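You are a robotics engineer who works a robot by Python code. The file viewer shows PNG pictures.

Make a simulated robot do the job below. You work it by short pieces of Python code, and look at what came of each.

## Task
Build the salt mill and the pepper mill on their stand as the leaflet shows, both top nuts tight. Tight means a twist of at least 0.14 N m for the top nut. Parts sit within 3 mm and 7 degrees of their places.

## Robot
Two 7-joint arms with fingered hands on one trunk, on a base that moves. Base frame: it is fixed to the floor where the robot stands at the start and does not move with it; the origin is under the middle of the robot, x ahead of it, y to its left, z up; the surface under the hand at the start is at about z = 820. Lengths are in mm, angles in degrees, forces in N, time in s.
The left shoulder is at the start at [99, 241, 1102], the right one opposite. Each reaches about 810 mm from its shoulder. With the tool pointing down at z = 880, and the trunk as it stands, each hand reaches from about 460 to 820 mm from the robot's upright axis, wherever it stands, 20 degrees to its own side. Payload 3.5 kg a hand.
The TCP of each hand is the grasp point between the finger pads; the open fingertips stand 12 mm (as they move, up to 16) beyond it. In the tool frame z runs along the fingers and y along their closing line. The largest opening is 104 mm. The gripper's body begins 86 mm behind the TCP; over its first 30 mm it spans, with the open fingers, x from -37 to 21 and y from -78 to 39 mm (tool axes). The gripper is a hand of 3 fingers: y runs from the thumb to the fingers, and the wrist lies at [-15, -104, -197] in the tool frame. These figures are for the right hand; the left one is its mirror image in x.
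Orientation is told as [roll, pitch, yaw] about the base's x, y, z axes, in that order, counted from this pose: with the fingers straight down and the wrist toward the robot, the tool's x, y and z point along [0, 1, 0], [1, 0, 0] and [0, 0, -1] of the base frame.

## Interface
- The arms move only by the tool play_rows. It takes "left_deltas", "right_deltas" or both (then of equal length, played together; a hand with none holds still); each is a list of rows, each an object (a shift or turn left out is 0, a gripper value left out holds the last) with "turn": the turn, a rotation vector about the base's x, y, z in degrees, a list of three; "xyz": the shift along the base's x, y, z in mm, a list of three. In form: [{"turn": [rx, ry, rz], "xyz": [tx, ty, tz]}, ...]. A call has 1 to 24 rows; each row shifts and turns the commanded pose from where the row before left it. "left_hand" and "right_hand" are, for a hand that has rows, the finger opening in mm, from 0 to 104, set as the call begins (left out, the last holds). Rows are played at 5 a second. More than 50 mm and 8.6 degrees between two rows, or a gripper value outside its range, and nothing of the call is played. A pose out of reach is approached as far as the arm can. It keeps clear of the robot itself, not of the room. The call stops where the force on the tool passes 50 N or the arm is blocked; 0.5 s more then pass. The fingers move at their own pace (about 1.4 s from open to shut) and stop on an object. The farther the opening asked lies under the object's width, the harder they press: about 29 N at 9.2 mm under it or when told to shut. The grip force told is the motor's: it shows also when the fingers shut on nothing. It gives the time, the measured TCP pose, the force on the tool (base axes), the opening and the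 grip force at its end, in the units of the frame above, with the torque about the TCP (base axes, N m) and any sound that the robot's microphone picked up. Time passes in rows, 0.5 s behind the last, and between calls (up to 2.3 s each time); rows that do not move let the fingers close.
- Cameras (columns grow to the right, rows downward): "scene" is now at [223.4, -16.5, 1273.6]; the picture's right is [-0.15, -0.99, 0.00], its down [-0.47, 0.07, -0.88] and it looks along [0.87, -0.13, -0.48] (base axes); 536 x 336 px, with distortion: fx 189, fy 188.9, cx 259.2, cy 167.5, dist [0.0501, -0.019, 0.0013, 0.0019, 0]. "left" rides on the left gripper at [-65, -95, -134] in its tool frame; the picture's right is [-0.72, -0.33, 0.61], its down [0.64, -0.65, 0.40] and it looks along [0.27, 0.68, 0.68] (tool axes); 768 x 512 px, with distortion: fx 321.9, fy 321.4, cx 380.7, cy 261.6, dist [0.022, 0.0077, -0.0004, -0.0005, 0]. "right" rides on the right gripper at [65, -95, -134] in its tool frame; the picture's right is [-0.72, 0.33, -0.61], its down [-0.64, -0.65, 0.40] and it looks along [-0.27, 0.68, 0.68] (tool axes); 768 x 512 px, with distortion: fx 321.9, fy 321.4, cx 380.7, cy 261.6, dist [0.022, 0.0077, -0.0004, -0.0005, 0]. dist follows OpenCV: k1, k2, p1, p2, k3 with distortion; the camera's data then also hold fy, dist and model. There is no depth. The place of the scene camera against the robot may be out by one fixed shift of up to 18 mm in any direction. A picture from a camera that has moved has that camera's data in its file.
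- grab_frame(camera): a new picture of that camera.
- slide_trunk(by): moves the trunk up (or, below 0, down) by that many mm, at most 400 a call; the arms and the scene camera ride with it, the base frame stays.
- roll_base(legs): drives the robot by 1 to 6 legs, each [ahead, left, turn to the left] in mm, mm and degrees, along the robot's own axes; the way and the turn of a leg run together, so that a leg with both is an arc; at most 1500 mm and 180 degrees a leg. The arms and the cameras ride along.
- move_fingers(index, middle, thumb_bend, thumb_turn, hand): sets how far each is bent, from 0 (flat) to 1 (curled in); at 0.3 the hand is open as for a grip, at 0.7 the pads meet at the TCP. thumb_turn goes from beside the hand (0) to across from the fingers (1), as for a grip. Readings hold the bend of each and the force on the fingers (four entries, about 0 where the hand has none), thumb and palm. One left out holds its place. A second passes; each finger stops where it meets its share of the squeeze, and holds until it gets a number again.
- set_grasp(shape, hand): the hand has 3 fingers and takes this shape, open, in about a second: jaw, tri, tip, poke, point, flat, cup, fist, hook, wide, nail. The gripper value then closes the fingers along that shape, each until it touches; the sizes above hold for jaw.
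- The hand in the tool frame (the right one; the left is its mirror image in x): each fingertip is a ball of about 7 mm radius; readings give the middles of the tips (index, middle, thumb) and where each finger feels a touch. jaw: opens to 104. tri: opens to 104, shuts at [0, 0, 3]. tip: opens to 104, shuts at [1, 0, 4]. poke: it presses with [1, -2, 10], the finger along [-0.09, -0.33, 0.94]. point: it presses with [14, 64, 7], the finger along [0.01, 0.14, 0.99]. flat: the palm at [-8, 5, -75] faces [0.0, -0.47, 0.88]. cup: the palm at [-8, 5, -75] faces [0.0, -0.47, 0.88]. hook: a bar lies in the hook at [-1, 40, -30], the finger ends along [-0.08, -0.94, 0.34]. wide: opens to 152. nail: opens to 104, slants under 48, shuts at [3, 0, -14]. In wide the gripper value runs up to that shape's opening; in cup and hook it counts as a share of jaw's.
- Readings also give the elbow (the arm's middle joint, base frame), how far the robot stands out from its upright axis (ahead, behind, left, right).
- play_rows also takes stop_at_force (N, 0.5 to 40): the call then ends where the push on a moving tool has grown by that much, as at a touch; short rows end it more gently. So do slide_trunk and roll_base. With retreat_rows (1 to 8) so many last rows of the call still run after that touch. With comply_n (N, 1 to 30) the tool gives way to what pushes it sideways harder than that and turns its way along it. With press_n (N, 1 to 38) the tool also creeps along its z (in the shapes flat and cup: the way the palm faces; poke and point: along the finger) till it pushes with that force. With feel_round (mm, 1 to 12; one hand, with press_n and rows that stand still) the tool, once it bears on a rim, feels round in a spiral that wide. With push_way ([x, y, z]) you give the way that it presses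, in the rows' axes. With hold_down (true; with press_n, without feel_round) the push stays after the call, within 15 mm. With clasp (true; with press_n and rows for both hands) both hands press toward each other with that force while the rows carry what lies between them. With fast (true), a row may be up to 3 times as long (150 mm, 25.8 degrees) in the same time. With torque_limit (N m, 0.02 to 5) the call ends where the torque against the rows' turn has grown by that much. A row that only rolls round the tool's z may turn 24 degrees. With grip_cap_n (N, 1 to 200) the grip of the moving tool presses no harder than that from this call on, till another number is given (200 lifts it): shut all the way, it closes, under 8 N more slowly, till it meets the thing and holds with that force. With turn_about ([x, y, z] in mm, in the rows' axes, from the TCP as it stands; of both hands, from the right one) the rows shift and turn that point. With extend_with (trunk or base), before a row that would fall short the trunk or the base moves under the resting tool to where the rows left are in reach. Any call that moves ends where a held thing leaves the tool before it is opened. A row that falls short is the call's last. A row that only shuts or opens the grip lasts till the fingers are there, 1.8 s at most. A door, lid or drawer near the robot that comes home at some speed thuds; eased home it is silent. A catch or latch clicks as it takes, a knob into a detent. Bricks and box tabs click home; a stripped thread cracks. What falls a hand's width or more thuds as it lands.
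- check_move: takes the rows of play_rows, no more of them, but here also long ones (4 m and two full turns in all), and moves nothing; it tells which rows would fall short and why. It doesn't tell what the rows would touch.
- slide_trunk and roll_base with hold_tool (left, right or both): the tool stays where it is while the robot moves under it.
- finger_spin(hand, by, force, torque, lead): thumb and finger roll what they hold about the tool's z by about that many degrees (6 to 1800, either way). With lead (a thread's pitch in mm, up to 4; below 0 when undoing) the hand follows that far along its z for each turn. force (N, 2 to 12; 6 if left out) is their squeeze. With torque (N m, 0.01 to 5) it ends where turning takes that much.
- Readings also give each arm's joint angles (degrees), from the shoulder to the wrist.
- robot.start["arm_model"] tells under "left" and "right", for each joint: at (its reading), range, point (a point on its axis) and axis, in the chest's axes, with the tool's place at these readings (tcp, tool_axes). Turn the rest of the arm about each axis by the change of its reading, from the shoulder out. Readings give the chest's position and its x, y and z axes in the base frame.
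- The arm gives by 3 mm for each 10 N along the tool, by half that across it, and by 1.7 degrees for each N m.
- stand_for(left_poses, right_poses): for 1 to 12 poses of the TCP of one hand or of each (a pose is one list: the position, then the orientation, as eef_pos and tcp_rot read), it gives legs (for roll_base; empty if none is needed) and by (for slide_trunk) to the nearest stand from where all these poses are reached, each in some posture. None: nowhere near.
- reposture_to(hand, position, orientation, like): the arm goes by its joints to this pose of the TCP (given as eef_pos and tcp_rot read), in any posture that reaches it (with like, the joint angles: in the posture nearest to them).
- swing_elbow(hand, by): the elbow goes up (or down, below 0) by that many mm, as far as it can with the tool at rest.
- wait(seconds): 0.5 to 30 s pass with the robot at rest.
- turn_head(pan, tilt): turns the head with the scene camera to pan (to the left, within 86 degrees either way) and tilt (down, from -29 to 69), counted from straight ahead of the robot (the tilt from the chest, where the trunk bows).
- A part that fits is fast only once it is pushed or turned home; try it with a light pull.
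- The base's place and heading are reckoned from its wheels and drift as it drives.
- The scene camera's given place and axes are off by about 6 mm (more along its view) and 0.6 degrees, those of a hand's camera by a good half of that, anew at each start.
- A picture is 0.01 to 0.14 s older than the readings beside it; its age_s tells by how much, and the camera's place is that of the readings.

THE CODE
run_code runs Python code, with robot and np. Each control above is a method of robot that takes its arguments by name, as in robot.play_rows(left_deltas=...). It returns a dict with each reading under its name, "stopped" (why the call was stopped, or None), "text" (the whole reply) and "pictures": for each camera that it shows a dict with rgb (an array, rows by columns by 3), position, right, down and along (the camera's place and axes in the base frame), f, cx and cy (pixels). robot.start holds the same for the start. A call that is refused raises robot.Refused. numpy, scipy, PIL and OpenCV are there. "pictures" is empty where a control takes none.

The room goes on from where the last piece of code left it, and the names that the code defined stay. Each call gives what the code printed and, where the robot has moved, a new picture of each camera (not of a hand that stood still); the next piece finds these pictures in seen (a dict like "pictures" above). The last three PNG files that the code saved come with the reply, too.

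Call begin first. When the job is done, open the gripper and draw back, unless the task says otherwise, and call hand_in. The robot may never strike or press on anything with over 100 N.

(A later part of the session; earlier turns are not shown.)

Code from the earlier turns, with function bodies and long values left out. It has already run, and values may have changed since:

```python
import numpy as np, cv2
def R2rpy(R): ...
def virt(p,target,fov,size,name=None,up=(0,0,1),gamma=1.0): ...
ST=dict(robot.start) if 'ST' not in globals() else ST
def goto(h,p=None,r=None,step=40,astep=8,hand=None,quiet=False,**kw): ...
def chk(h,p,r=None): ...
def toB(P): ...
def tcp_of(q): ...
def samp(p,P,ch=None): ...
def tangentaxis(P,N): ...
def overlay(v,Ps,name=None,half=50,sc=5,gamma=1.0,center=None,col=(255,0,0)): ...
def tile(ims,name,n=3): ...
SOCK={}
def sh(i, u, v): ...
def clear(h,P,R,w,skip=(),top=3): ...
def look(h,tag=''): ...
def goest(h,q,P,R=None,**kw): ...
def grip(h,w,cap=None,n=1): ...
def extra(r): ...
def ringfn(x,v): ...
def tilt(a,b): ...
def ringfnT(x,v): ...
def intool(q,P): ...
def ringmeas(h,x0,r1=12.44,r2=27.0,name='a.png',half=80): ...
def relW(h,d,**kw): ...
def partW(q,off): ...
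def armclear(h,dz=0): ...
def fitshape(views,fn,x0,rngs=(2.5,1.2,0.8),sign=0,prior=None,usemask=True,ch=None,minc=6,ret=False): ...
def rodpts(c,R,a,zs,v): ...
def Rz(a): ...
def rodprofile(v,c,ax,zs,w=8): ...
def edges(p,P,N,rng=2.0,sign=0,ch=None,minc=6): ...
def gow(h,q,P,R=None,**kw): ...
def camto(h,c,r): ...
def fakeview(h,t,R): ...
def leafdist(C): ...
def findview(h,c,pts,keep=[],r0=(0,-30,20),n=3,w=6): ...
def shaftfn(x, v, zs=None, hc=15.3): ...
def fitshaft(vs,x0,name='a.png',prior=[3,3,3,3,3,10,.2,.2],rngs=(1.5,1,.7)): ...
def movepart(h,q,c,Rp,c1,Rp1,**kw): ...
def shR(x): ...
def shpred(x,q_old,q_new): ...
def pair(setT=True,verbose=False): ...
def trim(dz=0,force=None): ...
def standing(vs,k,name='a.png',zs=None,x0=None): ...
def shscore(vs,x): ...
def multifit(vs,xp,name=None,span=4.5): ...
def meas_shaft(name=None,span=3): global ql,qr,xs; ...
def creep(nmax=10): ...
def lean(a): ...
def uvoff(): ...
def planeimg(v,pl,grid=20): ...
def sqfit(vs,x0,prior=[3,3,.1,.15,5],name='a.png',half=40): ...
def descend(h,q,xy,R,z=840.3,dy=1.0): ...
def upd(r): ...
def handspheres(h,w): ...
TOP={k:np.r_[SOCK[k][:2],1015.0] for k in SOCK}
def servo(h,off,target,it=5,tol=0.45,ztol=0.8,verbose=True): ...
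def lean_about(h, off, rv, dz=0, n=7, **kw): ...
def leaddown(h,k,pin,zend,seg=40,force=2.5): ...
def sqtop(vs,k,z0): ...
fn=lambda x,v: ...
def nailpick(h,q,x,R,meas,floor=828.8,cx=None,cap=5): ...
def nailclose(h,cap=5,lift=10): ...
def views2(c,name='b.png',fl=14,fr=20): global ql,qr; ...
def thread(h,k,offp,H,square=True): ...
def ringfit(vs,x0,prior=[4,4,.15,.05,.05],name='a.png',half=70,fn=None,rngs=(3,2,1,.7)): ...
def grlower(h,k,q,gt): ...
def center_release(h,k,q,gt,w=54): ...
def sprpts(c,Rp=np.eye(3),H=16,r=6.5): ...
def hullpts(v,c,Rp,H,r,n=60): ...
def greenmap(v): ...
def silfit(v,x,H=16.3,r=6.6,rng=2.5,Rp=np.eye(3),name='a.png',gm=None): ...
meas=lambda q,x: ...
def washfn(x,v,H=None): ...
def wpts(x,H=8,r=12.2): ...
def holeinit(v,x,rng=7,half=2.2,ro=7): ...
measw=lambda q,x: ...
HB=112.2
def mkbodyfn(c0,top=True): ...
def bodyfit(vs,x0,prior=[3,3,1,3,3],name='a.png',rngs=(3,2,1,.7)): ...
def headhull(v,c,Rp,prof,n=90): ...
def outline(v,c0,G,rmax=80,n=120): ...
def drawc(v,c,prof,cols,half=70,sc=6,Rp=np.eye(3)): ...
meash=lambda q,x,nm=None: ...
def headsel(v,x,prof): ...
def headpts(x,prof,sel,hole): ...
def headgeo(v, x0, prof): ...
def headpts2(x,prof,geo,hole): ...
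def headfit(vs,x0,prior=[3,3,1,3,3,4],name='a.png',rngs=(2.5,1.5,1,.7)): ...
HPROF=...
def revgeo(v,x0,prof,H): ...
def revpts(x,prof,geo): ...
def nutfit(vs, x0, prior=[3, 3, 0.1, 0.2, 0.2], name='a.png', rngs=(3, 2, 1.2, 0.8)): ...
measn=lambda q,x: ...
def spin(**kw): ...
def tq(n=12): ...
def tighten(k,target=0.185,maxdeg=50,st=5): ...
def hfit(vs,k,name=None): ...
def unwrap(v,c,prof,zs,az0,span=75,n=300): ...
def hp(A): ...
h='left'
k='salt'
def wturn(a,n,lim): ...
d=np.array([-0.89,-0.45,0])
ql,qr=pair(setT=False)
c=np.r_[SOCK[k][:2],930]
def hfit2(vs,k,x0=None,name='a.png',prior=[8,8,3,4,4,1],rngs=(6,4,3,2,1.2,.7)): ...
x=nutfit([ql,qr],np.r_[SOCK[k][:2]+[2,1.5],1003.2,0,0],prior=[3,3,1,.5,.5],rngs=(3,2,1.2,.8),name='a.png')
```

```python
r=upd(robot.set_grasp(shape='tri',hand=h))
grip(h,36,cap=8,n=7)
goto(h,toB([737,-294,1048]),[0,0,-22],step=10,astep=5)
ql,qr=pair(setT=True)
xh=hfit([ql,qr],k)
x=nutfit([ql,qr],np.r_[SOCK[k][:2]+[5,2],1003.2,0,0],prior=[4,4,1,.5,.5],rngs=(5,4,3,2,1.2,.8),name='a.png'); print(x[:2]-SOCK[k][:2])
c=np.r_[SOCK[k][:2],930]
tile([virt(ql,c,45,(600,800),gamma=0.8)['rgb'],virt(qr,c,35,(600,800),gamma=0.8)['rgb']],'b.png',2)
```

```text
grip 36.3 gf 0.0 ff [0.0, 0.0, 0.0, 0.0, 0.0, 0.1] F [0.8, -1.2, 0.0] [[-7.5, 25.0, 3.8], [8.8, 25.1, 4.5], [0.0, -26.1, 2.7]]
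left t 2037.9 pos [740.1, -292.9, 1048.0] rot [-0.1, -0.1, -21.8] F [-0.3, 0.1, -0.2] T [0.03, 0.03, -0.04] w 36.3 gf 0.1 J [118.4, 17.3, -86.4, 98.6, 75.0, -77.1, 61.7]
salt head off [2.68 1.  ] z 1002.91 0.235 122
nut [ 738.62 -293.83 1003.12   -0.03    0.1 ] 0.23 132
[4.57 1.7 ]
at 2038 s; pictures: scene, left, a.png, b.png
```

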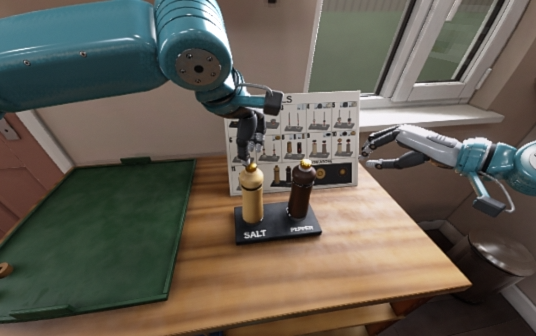

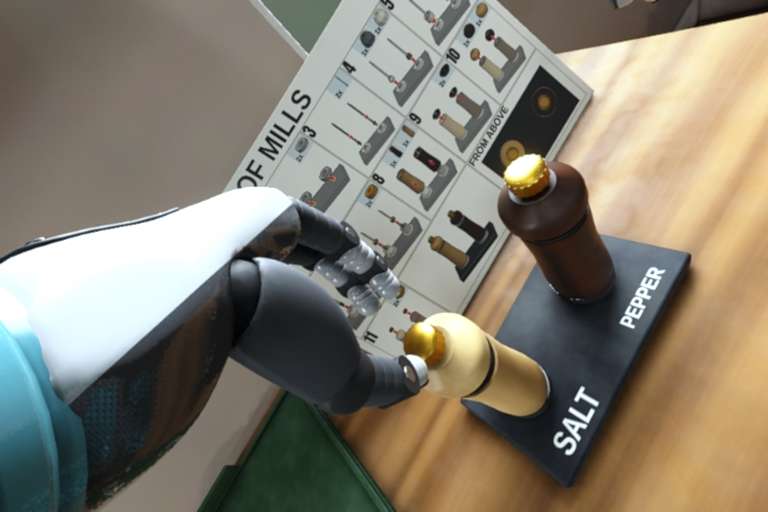

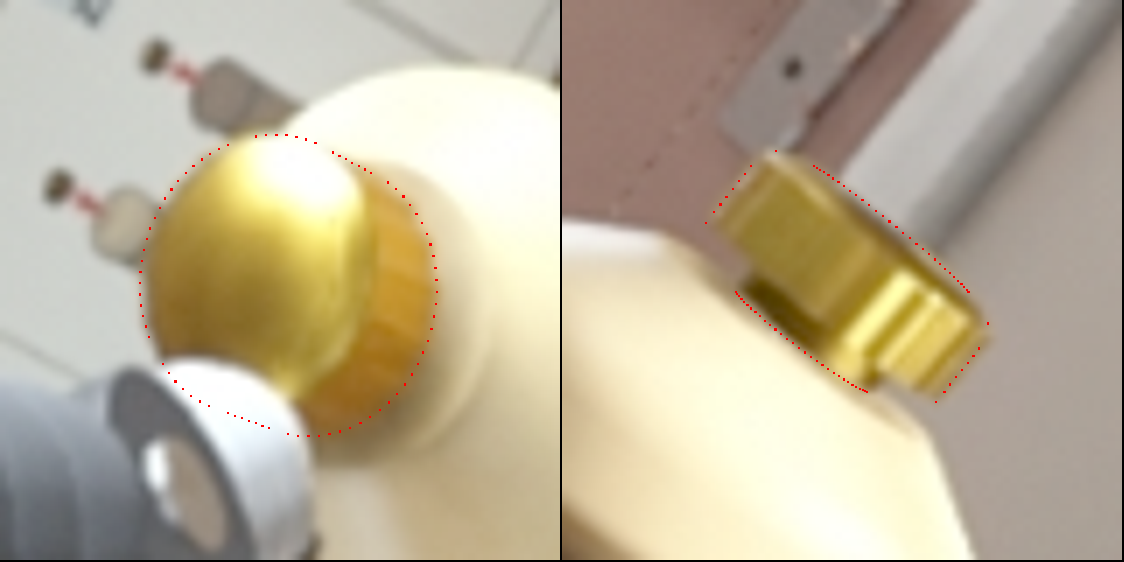

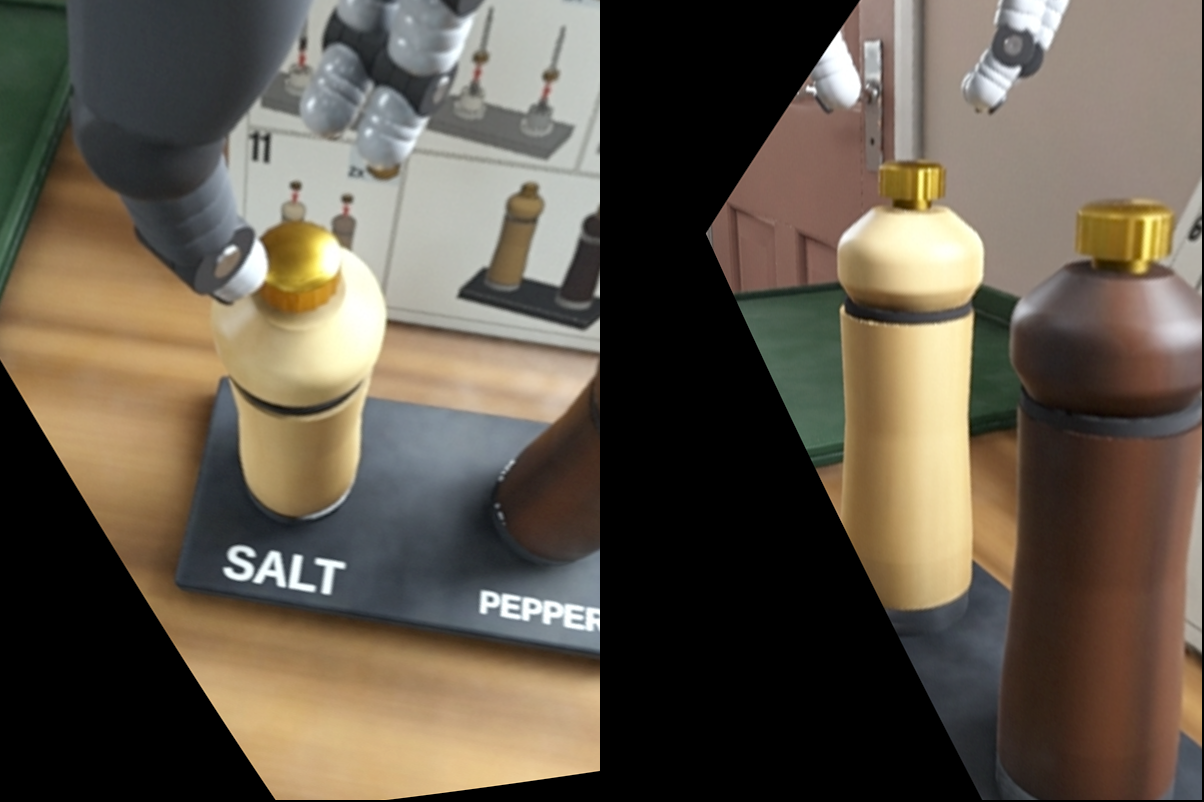

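```python
print(HB)
try:
    xb,bot=bodyfit([ql,qr],np.r_[SOCK[k][:2]+[1,0.5],965,0,0],prior=[3,3,3,2,2],name=None); print('top off',xb[:2]-SOCK[k][:2],'bot off',bot[:2]-SOCK[k][:2])
except Exception as e: print(e)
offp=np.array([0.4,-0.3,3.6])
tgt=np.r_[x[:2],1012.8]
q=servo(h,offp,tgt+[0,0,14],it=3)
relW(h,[0,0,-14],step=2,stop_at_force=2)
q=servo(h,offp,tgt,it=4)
views2(TOP[k]+[0,0,0],fl=22,fr=14)
```

```text
112.2
body [ 735.86 -295.47  965.31   -0.33    0.32] bot [ 735.24 -296.11  853.12] 0.256 93
top off [1.81 0.06] bot off [ 1.19 -0.58]
err [  0.06  -0.14 -17.22] rot [ -0.03  -0.23 -22.51] True
err [ 0.35  0.35 -0.86] rot [ -0.02  -0.23 -22.52] True
err [-0.85 -1.15  0.43] rot [ -0.03  -0.21 -22.5 ] True
left t 2043.8 pos [740.5, -293.5, 1015.4] rot [-0.1, -0.2, -21.9] F [0.1, 0.5, 0.6] T [0.03, 0.01, 0.01] w 36.3 gf 0.2 J [115.1, 17.8, -88.3, 101.1, 70.8, -75.3, 64.0]
err [0.36 0.07 1.13] rot [ -0.03  -0.22 -22.5 ] True
err [-0.65  0.2   1.13] rot [ -0.03  -0.21 -22.52] True
err [-0.63  0.23  0.03] rot [ -0.02  -0.21 -22.51] True
err [0.38 0.13 0.07] rot [ -0.02  -0.23 -22.5 ] True
at 2048 s; pictures: scene, left, b.png
```

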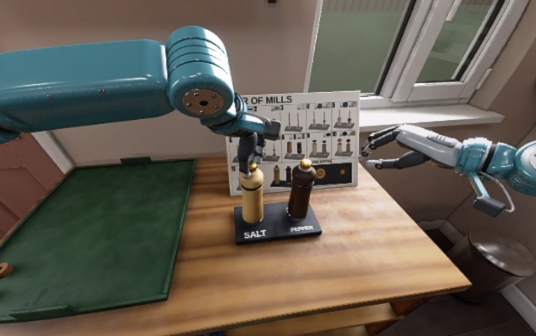

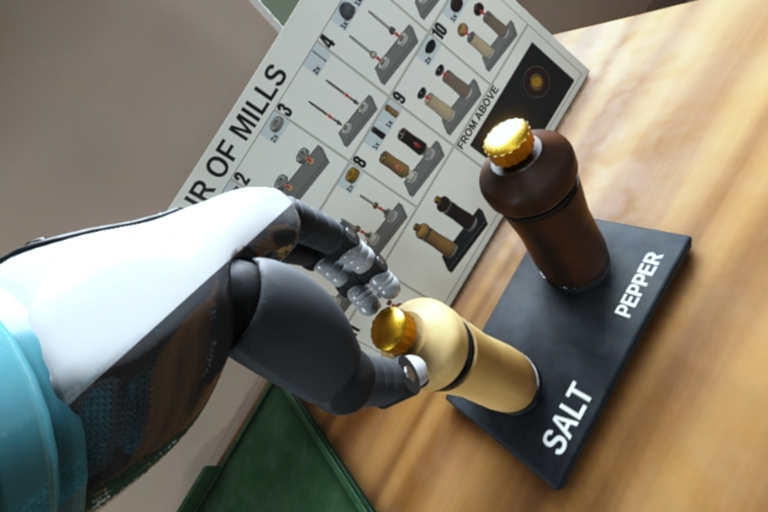

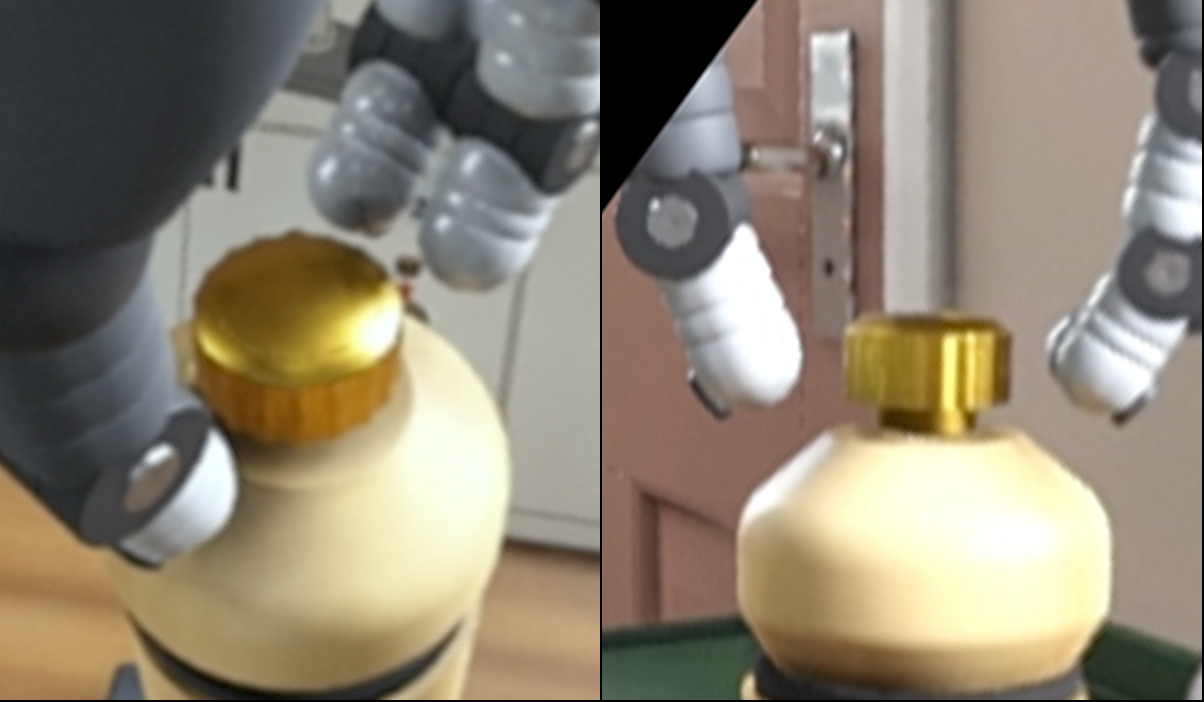

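```python
grip(h,0,cap=8,n=4); print(ST[h+'_touch'],tq(2))
def meas_top(k,xg=None,name=None):
    global ql,qr,x
    ql,qr=pair(setT=False)
    xg=np.r_[partW(ql,offp)[:2],1003.2,0,0] if xg is None else xg
    x=nutfit([ql,qr],xg,prior=[3,3,1,.5,.5],rngs=(4,3,2,1.2,.8),name=name); xh=hfit([ql,qr],k)
    print('nut off',x[:2]-SOCK[k][:2],'in tool',intool(ql,x[:3])); return x
x=meas_top(k)
e=SOCK[k][:2]-x[:2]
relW(h,[e[0],e[1],0],step=0.7,stop_at_force=4); print(tq(2))
x=meas_top(k,name='a.png')
```

```text
grip 18.3 gf 5.8 ff [3.3, 2.4, 0.0, 0.0, 5.7, 0.1] F [0.7, -0.9, 0.6] [[-9.2, 14.3, 4.2], [9.0, 14.4, 3.0], [0.0, -17.8, 3.2]]
[[-6.4, 9.6, 4.2], [5.7, 11.2, 2.8], [0.1, -11.4, 2.8]] (array([ 0.01, -0.01,  0.01]), np.float64(0.02), array([-0.06,  0.04, -0.03]))
nut [ 738.46 -293.84 1003.4    -0.46   -0.02] 0.195 110
salt head off [2.7  1.33] z 1002.69 0.189 115
nut off [4.41 1.7 ] in tool [ 0.68 -0.2  12.8 ]
left t 2052.6 pos [735.2, -293.8, 1016.1] rot [-0.1, -0.2, -22.0] F [0.6, -0.3, 0.3] T [-0.02, -0.01, -0.03] w 18.2 gf 5.3 J [115.3, 17.8, -88.1, 101.9, 70.8, -75.7, 64.7]
(array([ 0.  , -0.03, -0.01]), np.float64(0.015), array([ 0.42, -0.23,  0.17]))
nut [ 734.86 -294.03 1003.2    -0.31    0.04] 0.185 114
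salt head off [0.11 1.06] z 1002.74 0.246 112
nut off [0.81 1.5 ] in tool [ 1.07 -0.28 13.13]
at 2054 s; pictures: scene, left, a.png
```

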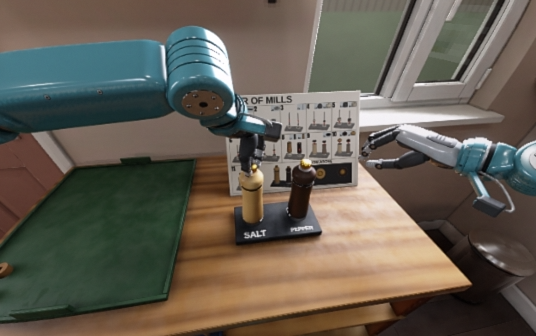

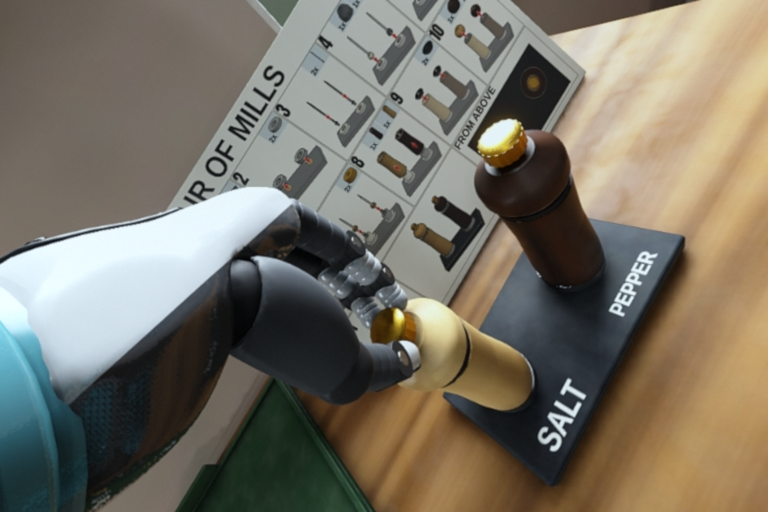

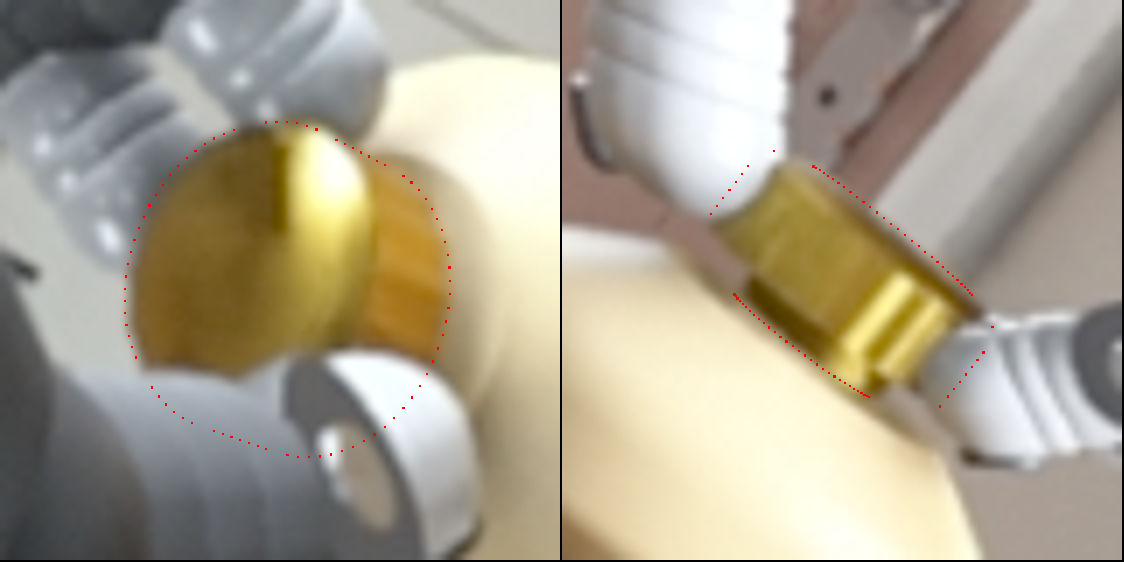

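```python
relW(h,[-0.3,-1.5,0],step=0.7,stop_at_force=4)
grip(h,0,cap=18,n=3); print(ST[h+'_touch'],tq(2))
grip(h,0,cap=28,n=3); print(ST[h+'_touch'],tq(4), ST[h+'_finger forces'], ST[h+'_fingertips'])
x=meas_top(k,name='a.png')
```

```text
left t 2054.9 pos [735.2, -295.6, 1016.2] rot [-0.1, -0.2, -21.8] F [-0.1, 0.2, -0.1] T [-0.02, -0.04, 0.0] w 18.2 gf 5.4 J [115.3, 17.7, -88.1, 101.9, 70.8, -75.9, 64.9]
grip 16.9 gf 12.4 ff [5.5, 5.6, 0.0, 0.1, 10.7, 0.1] F [-0.4, 0.0, -0.8] [[-9.3, 13.3, 4.0], [9.2, 16.0, 3.3], [-0.2, -16.3, 2.3]]
[[-5.6, 8.7, 4.0], [6.1, 11.3, 2.6], [1.0, -12.2, 2.3]] (array([-0.06, -0.03, -0.01]), np.float64(0.01), array([ 0.12, -0.11,  0.26]))
grip 16.4 gf 19.6 ff [10.8, 9.8, 0.1, 0.1, 17.1, 0.1] F [-0.2, -0.3, -0.1] [[-8.2, 13.2, 2.6], [8.2, 14.0, 3.1], [-0.9, -17.3, 3.2]]
[[-6.1, 9.9, 2.8], [6.3, 11.7, 2.4], [-0.1, -12.2, 3.1]] (array([ 0.01, -0.01,  0.  ]), np.float64(0.012247448713915891), array([0.54, 0.24, 0.11])) [10.9, 9.8, 0.0, 0.0, 17.2, 0.0] [[-8.2, 13.2, 2.6], [8.2, 14.0, 3.1], [-0.9, -17.3, 3.2]]
nut [ 734.2  -294.84 1003.64   -0.55   -0.15] 0.176 110
salt head off [-0.67  0.54] z 1003.01 0.197 110
nut off [0.15 0.7 ] in tool [ 1.28 -0.08 13.23]
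at 2060 s; pictures: scene, a.png
```

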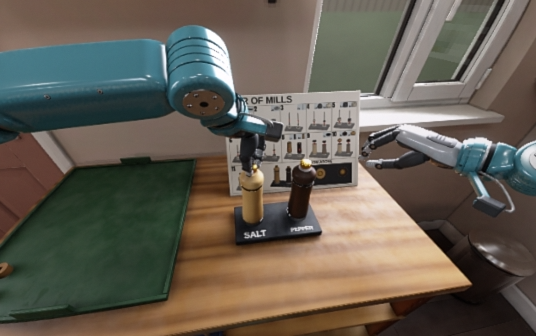

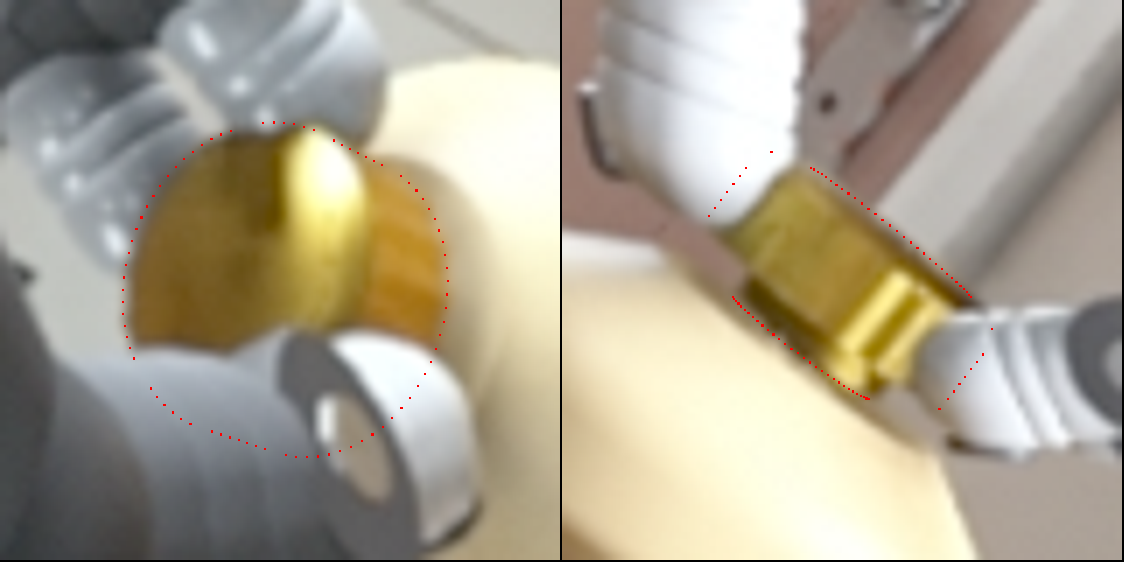

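```python
grip(h,0,cap=42,n=3); print(ST[h+'_touch'],tq(4), ST[h+'_finger forces'], ST[h+'_fingertips'])
r=wturn(2,4,0.15); print(tq(3), r[h+'_fingertips'])
```

```text
grip 16.5 gf 20.3 ff [10.2, 9.4, 0.0, 0.0, 17.1, 0.1] F [0.5, 0.3, 1.0] [[-8.2, 13.2, 2.6], [8.2, 14.0, 3.1], [-0.5, -15.8, 1.7]]
[[-5.9, 8.2, 2.4], [7.3, 11.4, 2.7], [1.0, -11.5, 3.4]] (array([ 0.  , -0.03, -0.01]), np.float64(0.012247448713915891), array([ 0.32,  0.07, -0.13])) [10.1, 9.4, 0.1, 0.0, 17.1, 0.0] [[-8.2, 13.2, 2.6], [8.2, 14.0, 3.1], [-0.5, -15.8, 1.7]]
None [0.0, -0.2, -30.0] [-0.01, -0.06, 0.12] 15.4 [13.0, 15.4, 0.0, 0.0, 23.1, 0.0] [[-6.3, 9.2, 3.2], [5.4, 10.6, 3.0], [0.1, -11.1, 2.7]] None
(array([-0.02, -0.02,  0.06]), np.float64(0.01414213562373095), array([ 0.16,  0.3 , -1.14])) [[-7.8, 13.0, 3.9], [7.8, 14.1, 3.4], [-1.0, -17.5, 2.3]]
at 2065 s; pictures: scene, left
```

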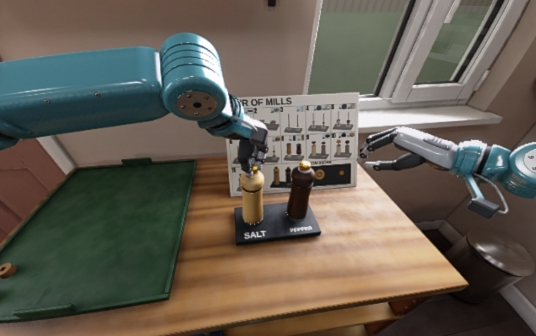

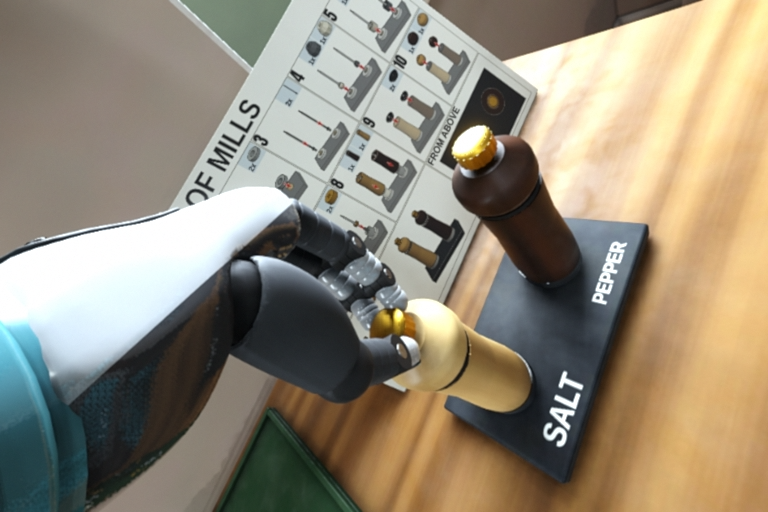

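```python
for i in range(5):
    r=wturn(2,2,0.12); t=tq(3); print(t, r[h+'_fingertips'], ST[h+'_gripper_force'])
    if t[0][2]>=0.18 or r['stopped'] or abs(r[h+'_touch'][2][0] if r[h+'_touch'][2] else 9)>3 or np.linalg.norm(t[2][:2])>2: break
```

```text
None [0.0, -0.2, -33.5] [-0.03, -0.02, 0.14] 14.7 [14.0, 15.3, 0.0, 0.0, 26.3, 0.0] [[-6.5, 9.2, 2.9], [7.3, 10.9, 2.9], [-0.1, -12.2, 2.1]] None
(array([-0.02,  0.01,  0.16]), np.float64(0.024944382578492942), array([-0.34,  0.22, -1.22])) [[-8.3, 13.5, 3.5], [10.5, 13.7, 2.8], [-1.0, -16.0, 2.1]] 28.9
None [-0.1, 0.0, -37.6] [-0.02, -0.01, 0.13] 13.8 [11.9, 18.8, 0.0, 0.0, 26.4, 0.0] [[-6.9, 8.1, 2.9], [8.4, 10.5, 2.8], [0.5, -12.7, 2.1]] None
(array([-0.02, -0.02,  0.08]), np.float64(0.02160246899469287), array([-0.1 , -0.39, -0.83])) [[-10.0, 11.0, 3.4], [10.5, 13.7, 2.8], [-1.0, -16.0, 2.1]] 29.8
None [-0.1, -0.2, -41.5] [0.01, -0.01, 0.15] 13.7 [11.0, 18.6, 0.1, 0.0, 26.8, 0.0] [[-5.1, 6.9, 3.8], [8.4, 11.1, 3.6], [1.7, -12.6, 2.0]] None
(array([-0.01, -0.02,  0.15]), np.float64(0.008164965809277256), array([-0.2 , -0.55, -0.01])) [[-8.2, 9.1, 3.5], [10.2, 14.5, 3.0], [-1.0, -15.7, 1.9]] 28.9
None [-0.1, -0.4, -45.8] [-0.04, -0.01, 0.2] 13.7 [10.5, 19.0, 0.0, 0.1, 27.4, 0.1] [[-5.1, 6.5, 2.8], [7.7, 10.7, 2.9], [2.1, -11.3, 1.6]] None
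(array([-0.01, -0.01,  0.17]), np.float64(0.02054804667656326), array([-0.9 , -0.55,  0.19])) [[-8.2, 9.1, 3.5], [10.2, 14.5, 3.0], [-1.0, -15.7, 1.9]] 29.3
None [-0.1, -0.3, -49.6] [-0.03, -0.02, 0.18] 13.7 [10.0, 20.5, 0.0, 0.1, 26.7, 0.1] [[-4.2, 6.7, 3.2], [7.4, 11.2, 2.9], [1.4, -12.2, 2.4]] None
(array([-0.03,  0.02,  0.01]), np.float64(0.008164965809277261), array([ 0.13, -0.36, -0.06])) [[-7.6, 9.1, 3.2], [10.2, 14.5, 3.0], [-1.0, -15.7, 1.9]] 29.2
at 2077 s; pictures: scene, left
```

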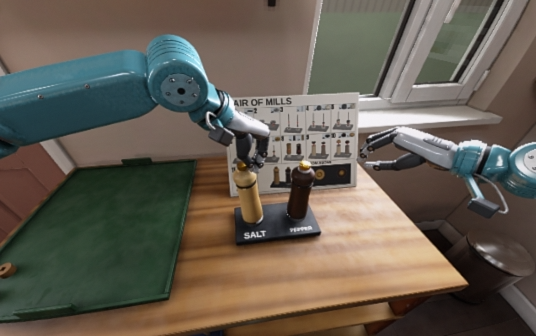

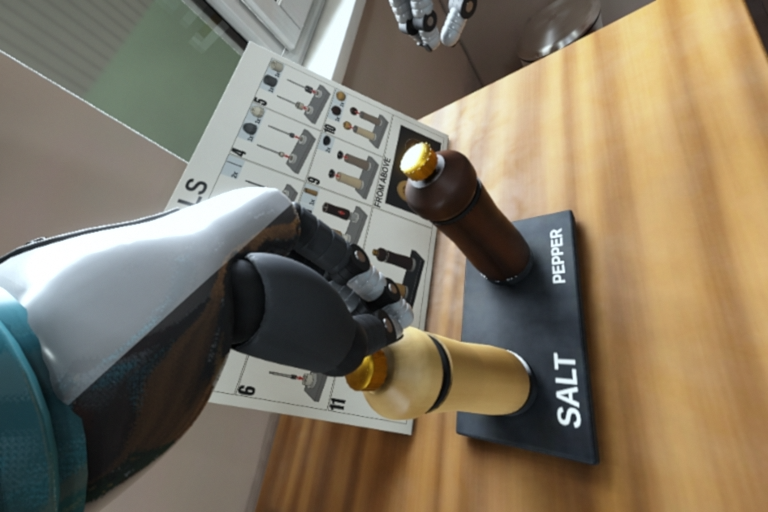

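```python
r=upd(robot.wait(seconds=0.5)); print(r['text'][:600])
ql,qr=pair(setT=False)
c=np.r_[SOCK[k][:2],930]
tile([virt(ql,c,55,(600,800),gamma=0.8)['rgb'],virt(qr,c,45,(600,800),gamma=0.8)['rgb']],'b.png',2)
c=np.r_[SOCK[k][:2],1005]
tile([virt(ql,c,30,(600,600),gamma=0.8)['rgb'],virt(qr,c,22,(600,600),gamma=0.8)['rgb']],'a.png',2)
print(tcp_of(ql)[0], R2rpy(tcp_of(ql)[1]))
```

```text
t: 2077.1
left_eef_pos: [735.4, -295.8, 1018.1]
left_tcp_rot: [-0.1, -0.4, -50.0]
left_force: [0.5, -0.6, 0.6]
left_mean force: [-0.05, -0.57, -0.06]
left_ft_torque: [-0.01, 0.01, 0.02]
left_grip_width: 0.0
left_gripper_force: 29.2
left_shape: tri
left_bend: [0.71, 0.72, 0.75, 1.0]
left_finger forces: [0.1, 0.1, 0.0, 0.0, 0.0, 0.0]
left_fingertips: [[-8.1, 3.0, 3.7], [9.8, 2.2, 1.6], [0.9, 1.0, -0.2]]
left_joint angles: [109.0, 22.0, -83.5, 97.4, 82.0, -64.6, 27.7]
left_elbow: [583.3, 52.7, 1173.8]
right_eef_pos: [756.0, -560.1, 1008.5]
right_tcp_rot: [0.1, -40.0, 40.0]
right_force: [0.2, -0.9
[ 733.59 -297.31 1017.63] [ -0.05  -0.41 -50.58]
at 2078 s; pictures: scene, b.png, a.png
```

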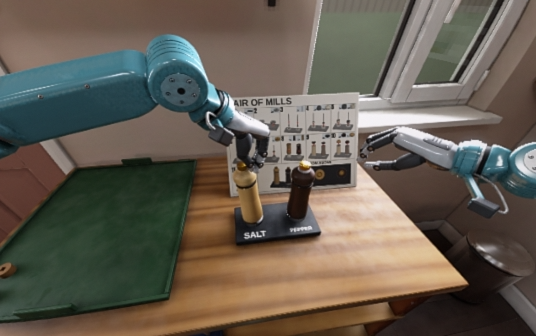

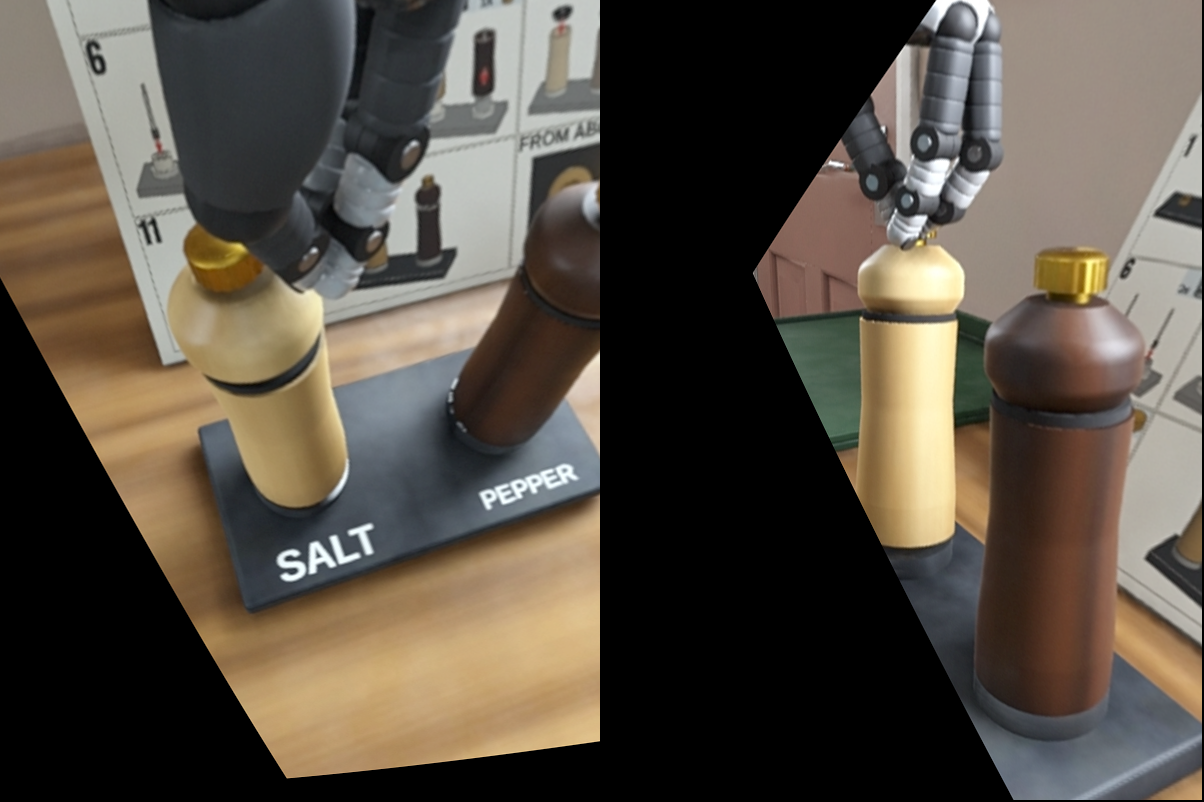

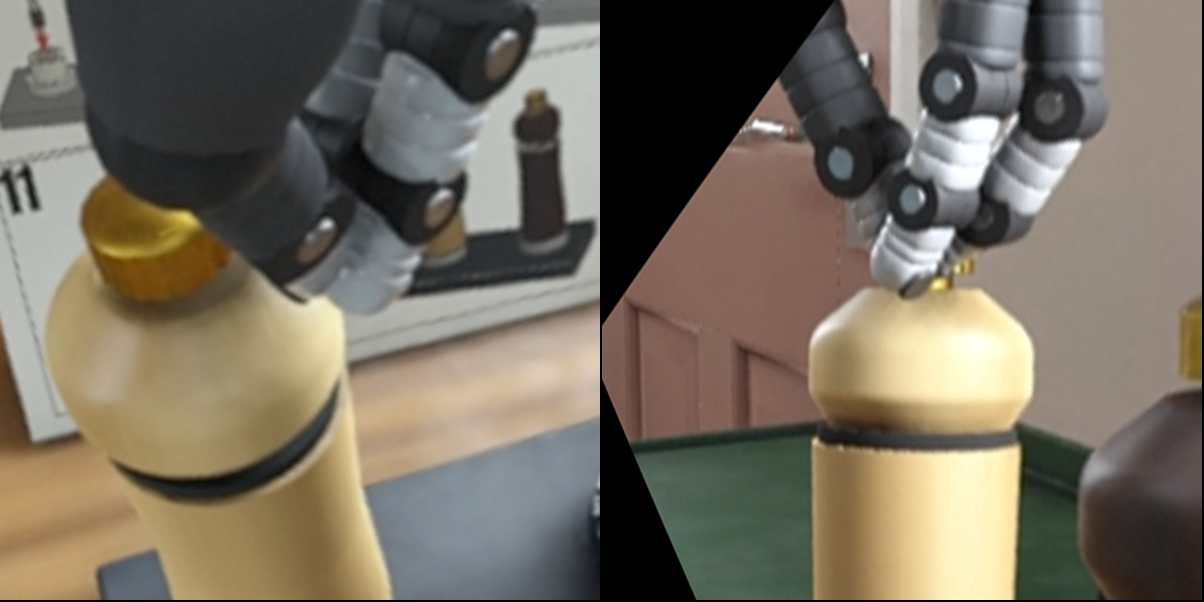

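```python
d=np.array([-0.25,-0.97,0])
for i in range(4):
    relW(h,d*8,step=0.5)
    print(tq(1))
ql,qr=pair(setT=False)
c=np.r_[SOCK[k][:2],930]
tile([virt(ql,c,55,(600,800),gamma=0.8)['rgb'],virt(qr,c,45,(600,800),gamma=0.8)['rgb']],'b.png',2)
```

```text
STOPPED: stopped in row 2 (left hand): the held thing left the tool; 
left t 2078.3 pos [735.4, -295.7, 1018.1] rot [-0.1, -0.4, -50.0] F [0.1, 0.3, -0.2] T [-0.01, -0.01, -0.02] w 0.0 gf 28.8 J [109.0, 22.0, -83.5, 97.4, 82.0, -64.6, 27.7]
(array([ 0.01, -0.02,  0.  ]), np.float64(0.0), array([-0.23, -0.02,  0.03]))
left t 2082.5 pos [734.3, -305.5, 1017.4] rot [-0.1, -0.4, -50.0] F [1.0, 0.2, 0.1] T [0.04, -0.03, 0.04] w 0.0 gf 29.0 J [109.2, 20.5, -83.4, 96.8, 81.5, -64.8, 28.6]
(array([-0.04, -0.02, -0.03]), np.float64(0.0), array([-0.19,  0.25, -0.27]))
left t 2086.7 pos [732.4, -312.8, 1016.3] rot [-0.1, -0.4, -50.0] F [-0.3, -0.4, 0.9] T [0.01, 0.02, -0.01] w 0.0 gf 29.0 J [109.0, 19.2, -83.5, 96.3, 80.9, -64.9, 29.5]
(array([ 0.01, -0.03,  0.01]), np.float64(0.0), array([-0.13,  0.16, -0.03]))
left t 2090.7 pos [730.4, -322.1, 1016.5] rot [0.0, -0.4, -50.1] F [0.1, -0.6, -0.2] T [0.01, 0.0, -0.01] w 0.0 gf 28.7 J [109.1, 17.7, -83.5, 95.5, 80.5, -65.0, 30.3]
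(array([0.  , 0.03, 0.02]), np.float64(0.0), array([ 0.21,  0.55, -0.08]))
at 2092 s; pictures: scene, left, b.png
```

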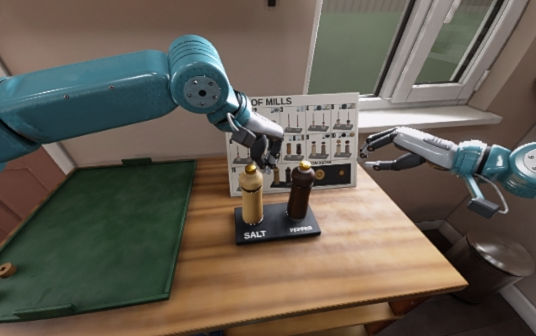

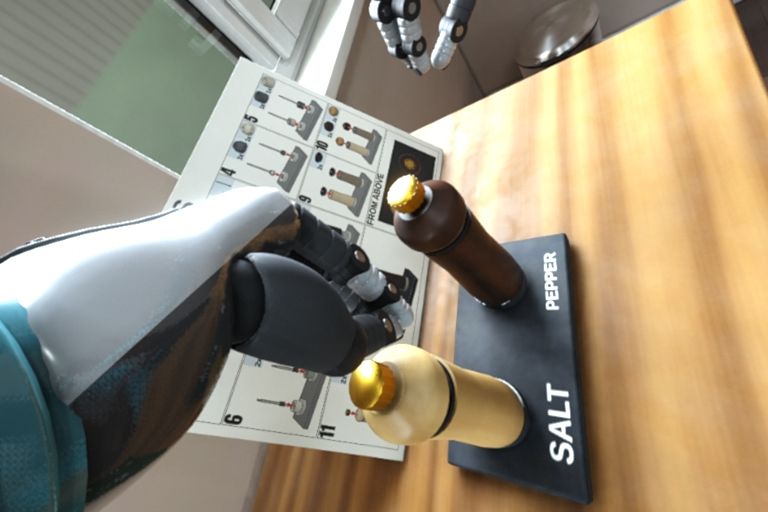

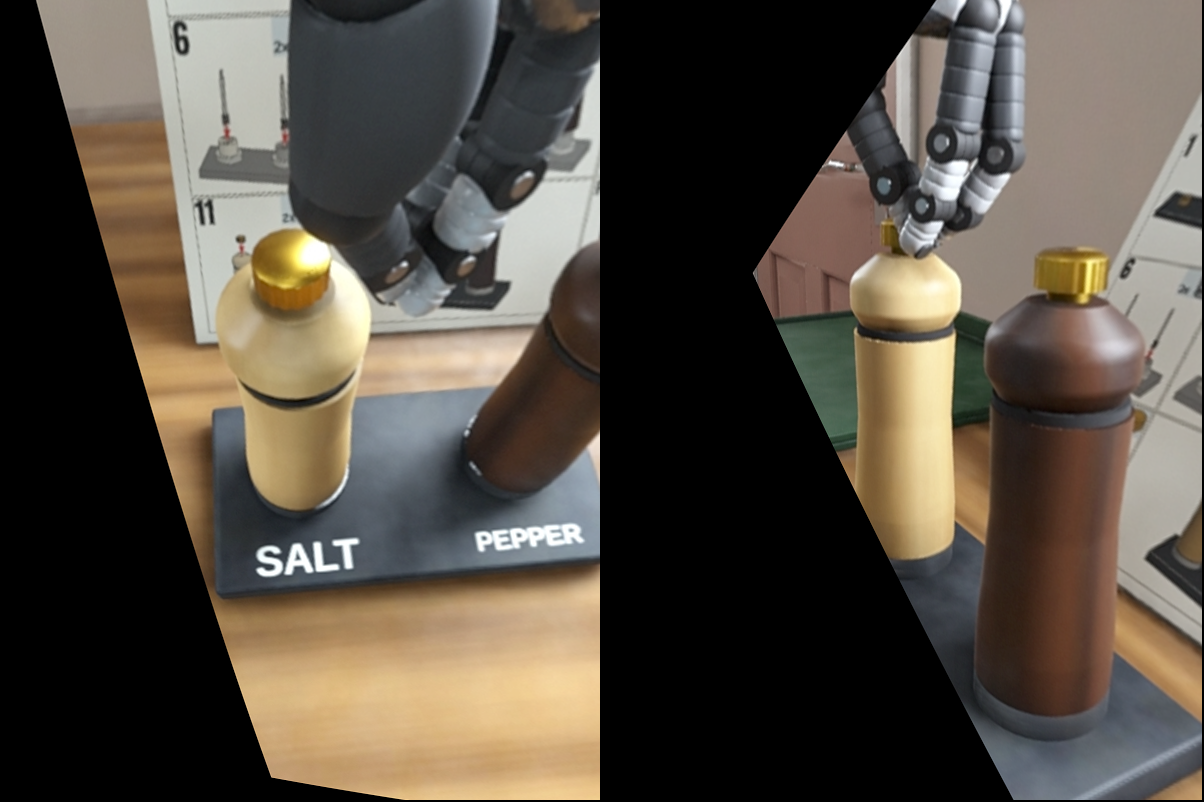

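```python
relW(h,[0,-4,40],step=5)
grip(h,36,cap=8,n=5)
goto(h,toB([735,-293,1050]),[0,0,-22],step=10,astep=5)
ql,qr=pair(setT=True)
xh=hfit([ql,qr],k)
x=nutfit([ql,qr],np.r_[xh[:2]+(xh[:2]-SOCK[k][:2])*0.5,1003.2,0,0],prior=[4,4,1,.5,.5],rngs=(5,4,3,2,1.2,.8),name='a.png'); print(x[:2]-SOCK[k][:2])
xb,bot=bodyfit([ql,qr],np.r_[SOCK[k][:2]+[1,1],965,0,0],prior=[3,3,3,2,2],name=None); print('top off',xb[:2]-SOCK[k][:2],'bot off',bot[:2]-SOCK[k][:2])
c=np.r_[SOCK[k][:2],930]
tile([virt(ql,c,45,(600,800),gamma=0.8)['rgb'],virt(qr,c,35,(600,800),gamma=0.8)['rgb']],'b.png',2)
```

```text
left t 2093.9 pos [731.0, -324.8, 1054.9] rot [-0.1, -0.3, -50.0] F [0.0, -0.1, 0.8] T [0.0, 0.0, -0.02] w 0.0 gf 29.1 J [112.4, 16.1, -80.4, 92.4, 84.3, -68.7, 28.5]
grip 35.7 gf 0.1 ff [0.1, 0.0, 0.0, 0.0, 0.1, 0.0] F [-0.5, 1.0, -0.8] [[-7.2, 24.8, 4.3], [8.6, 25.0, 3.8], [-0.2, -26.1, 3.1]]
left t 2097.4 pos [735.2, -291.6, 1052.8] rot [-0.1, -0.4, -21.9] F [-0.2, 0.6, 0.4] T [-0.01, 0.02, 0.02] w 35.7 gf 0.2 J [117.7, 17.7, -84.1, 99.7, 74.4, -79.2, 61.6]
salt head off [1.64 1.81] z 1003.0 0.23 123
nut [ 736.27 -292.8  1003.65   -0.37    0.11] 0.184 130
[2.22 2.73]
body [ 734.44 -294.54  965.33   -0.77   -0.26] bot [ 734.94 -296.05  853.14] 0.25 77
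top off [0.39 0.99] bot off [ 0.89 -0.51]
at 2098 s; pictures: scene, left, a.png, b.png
```

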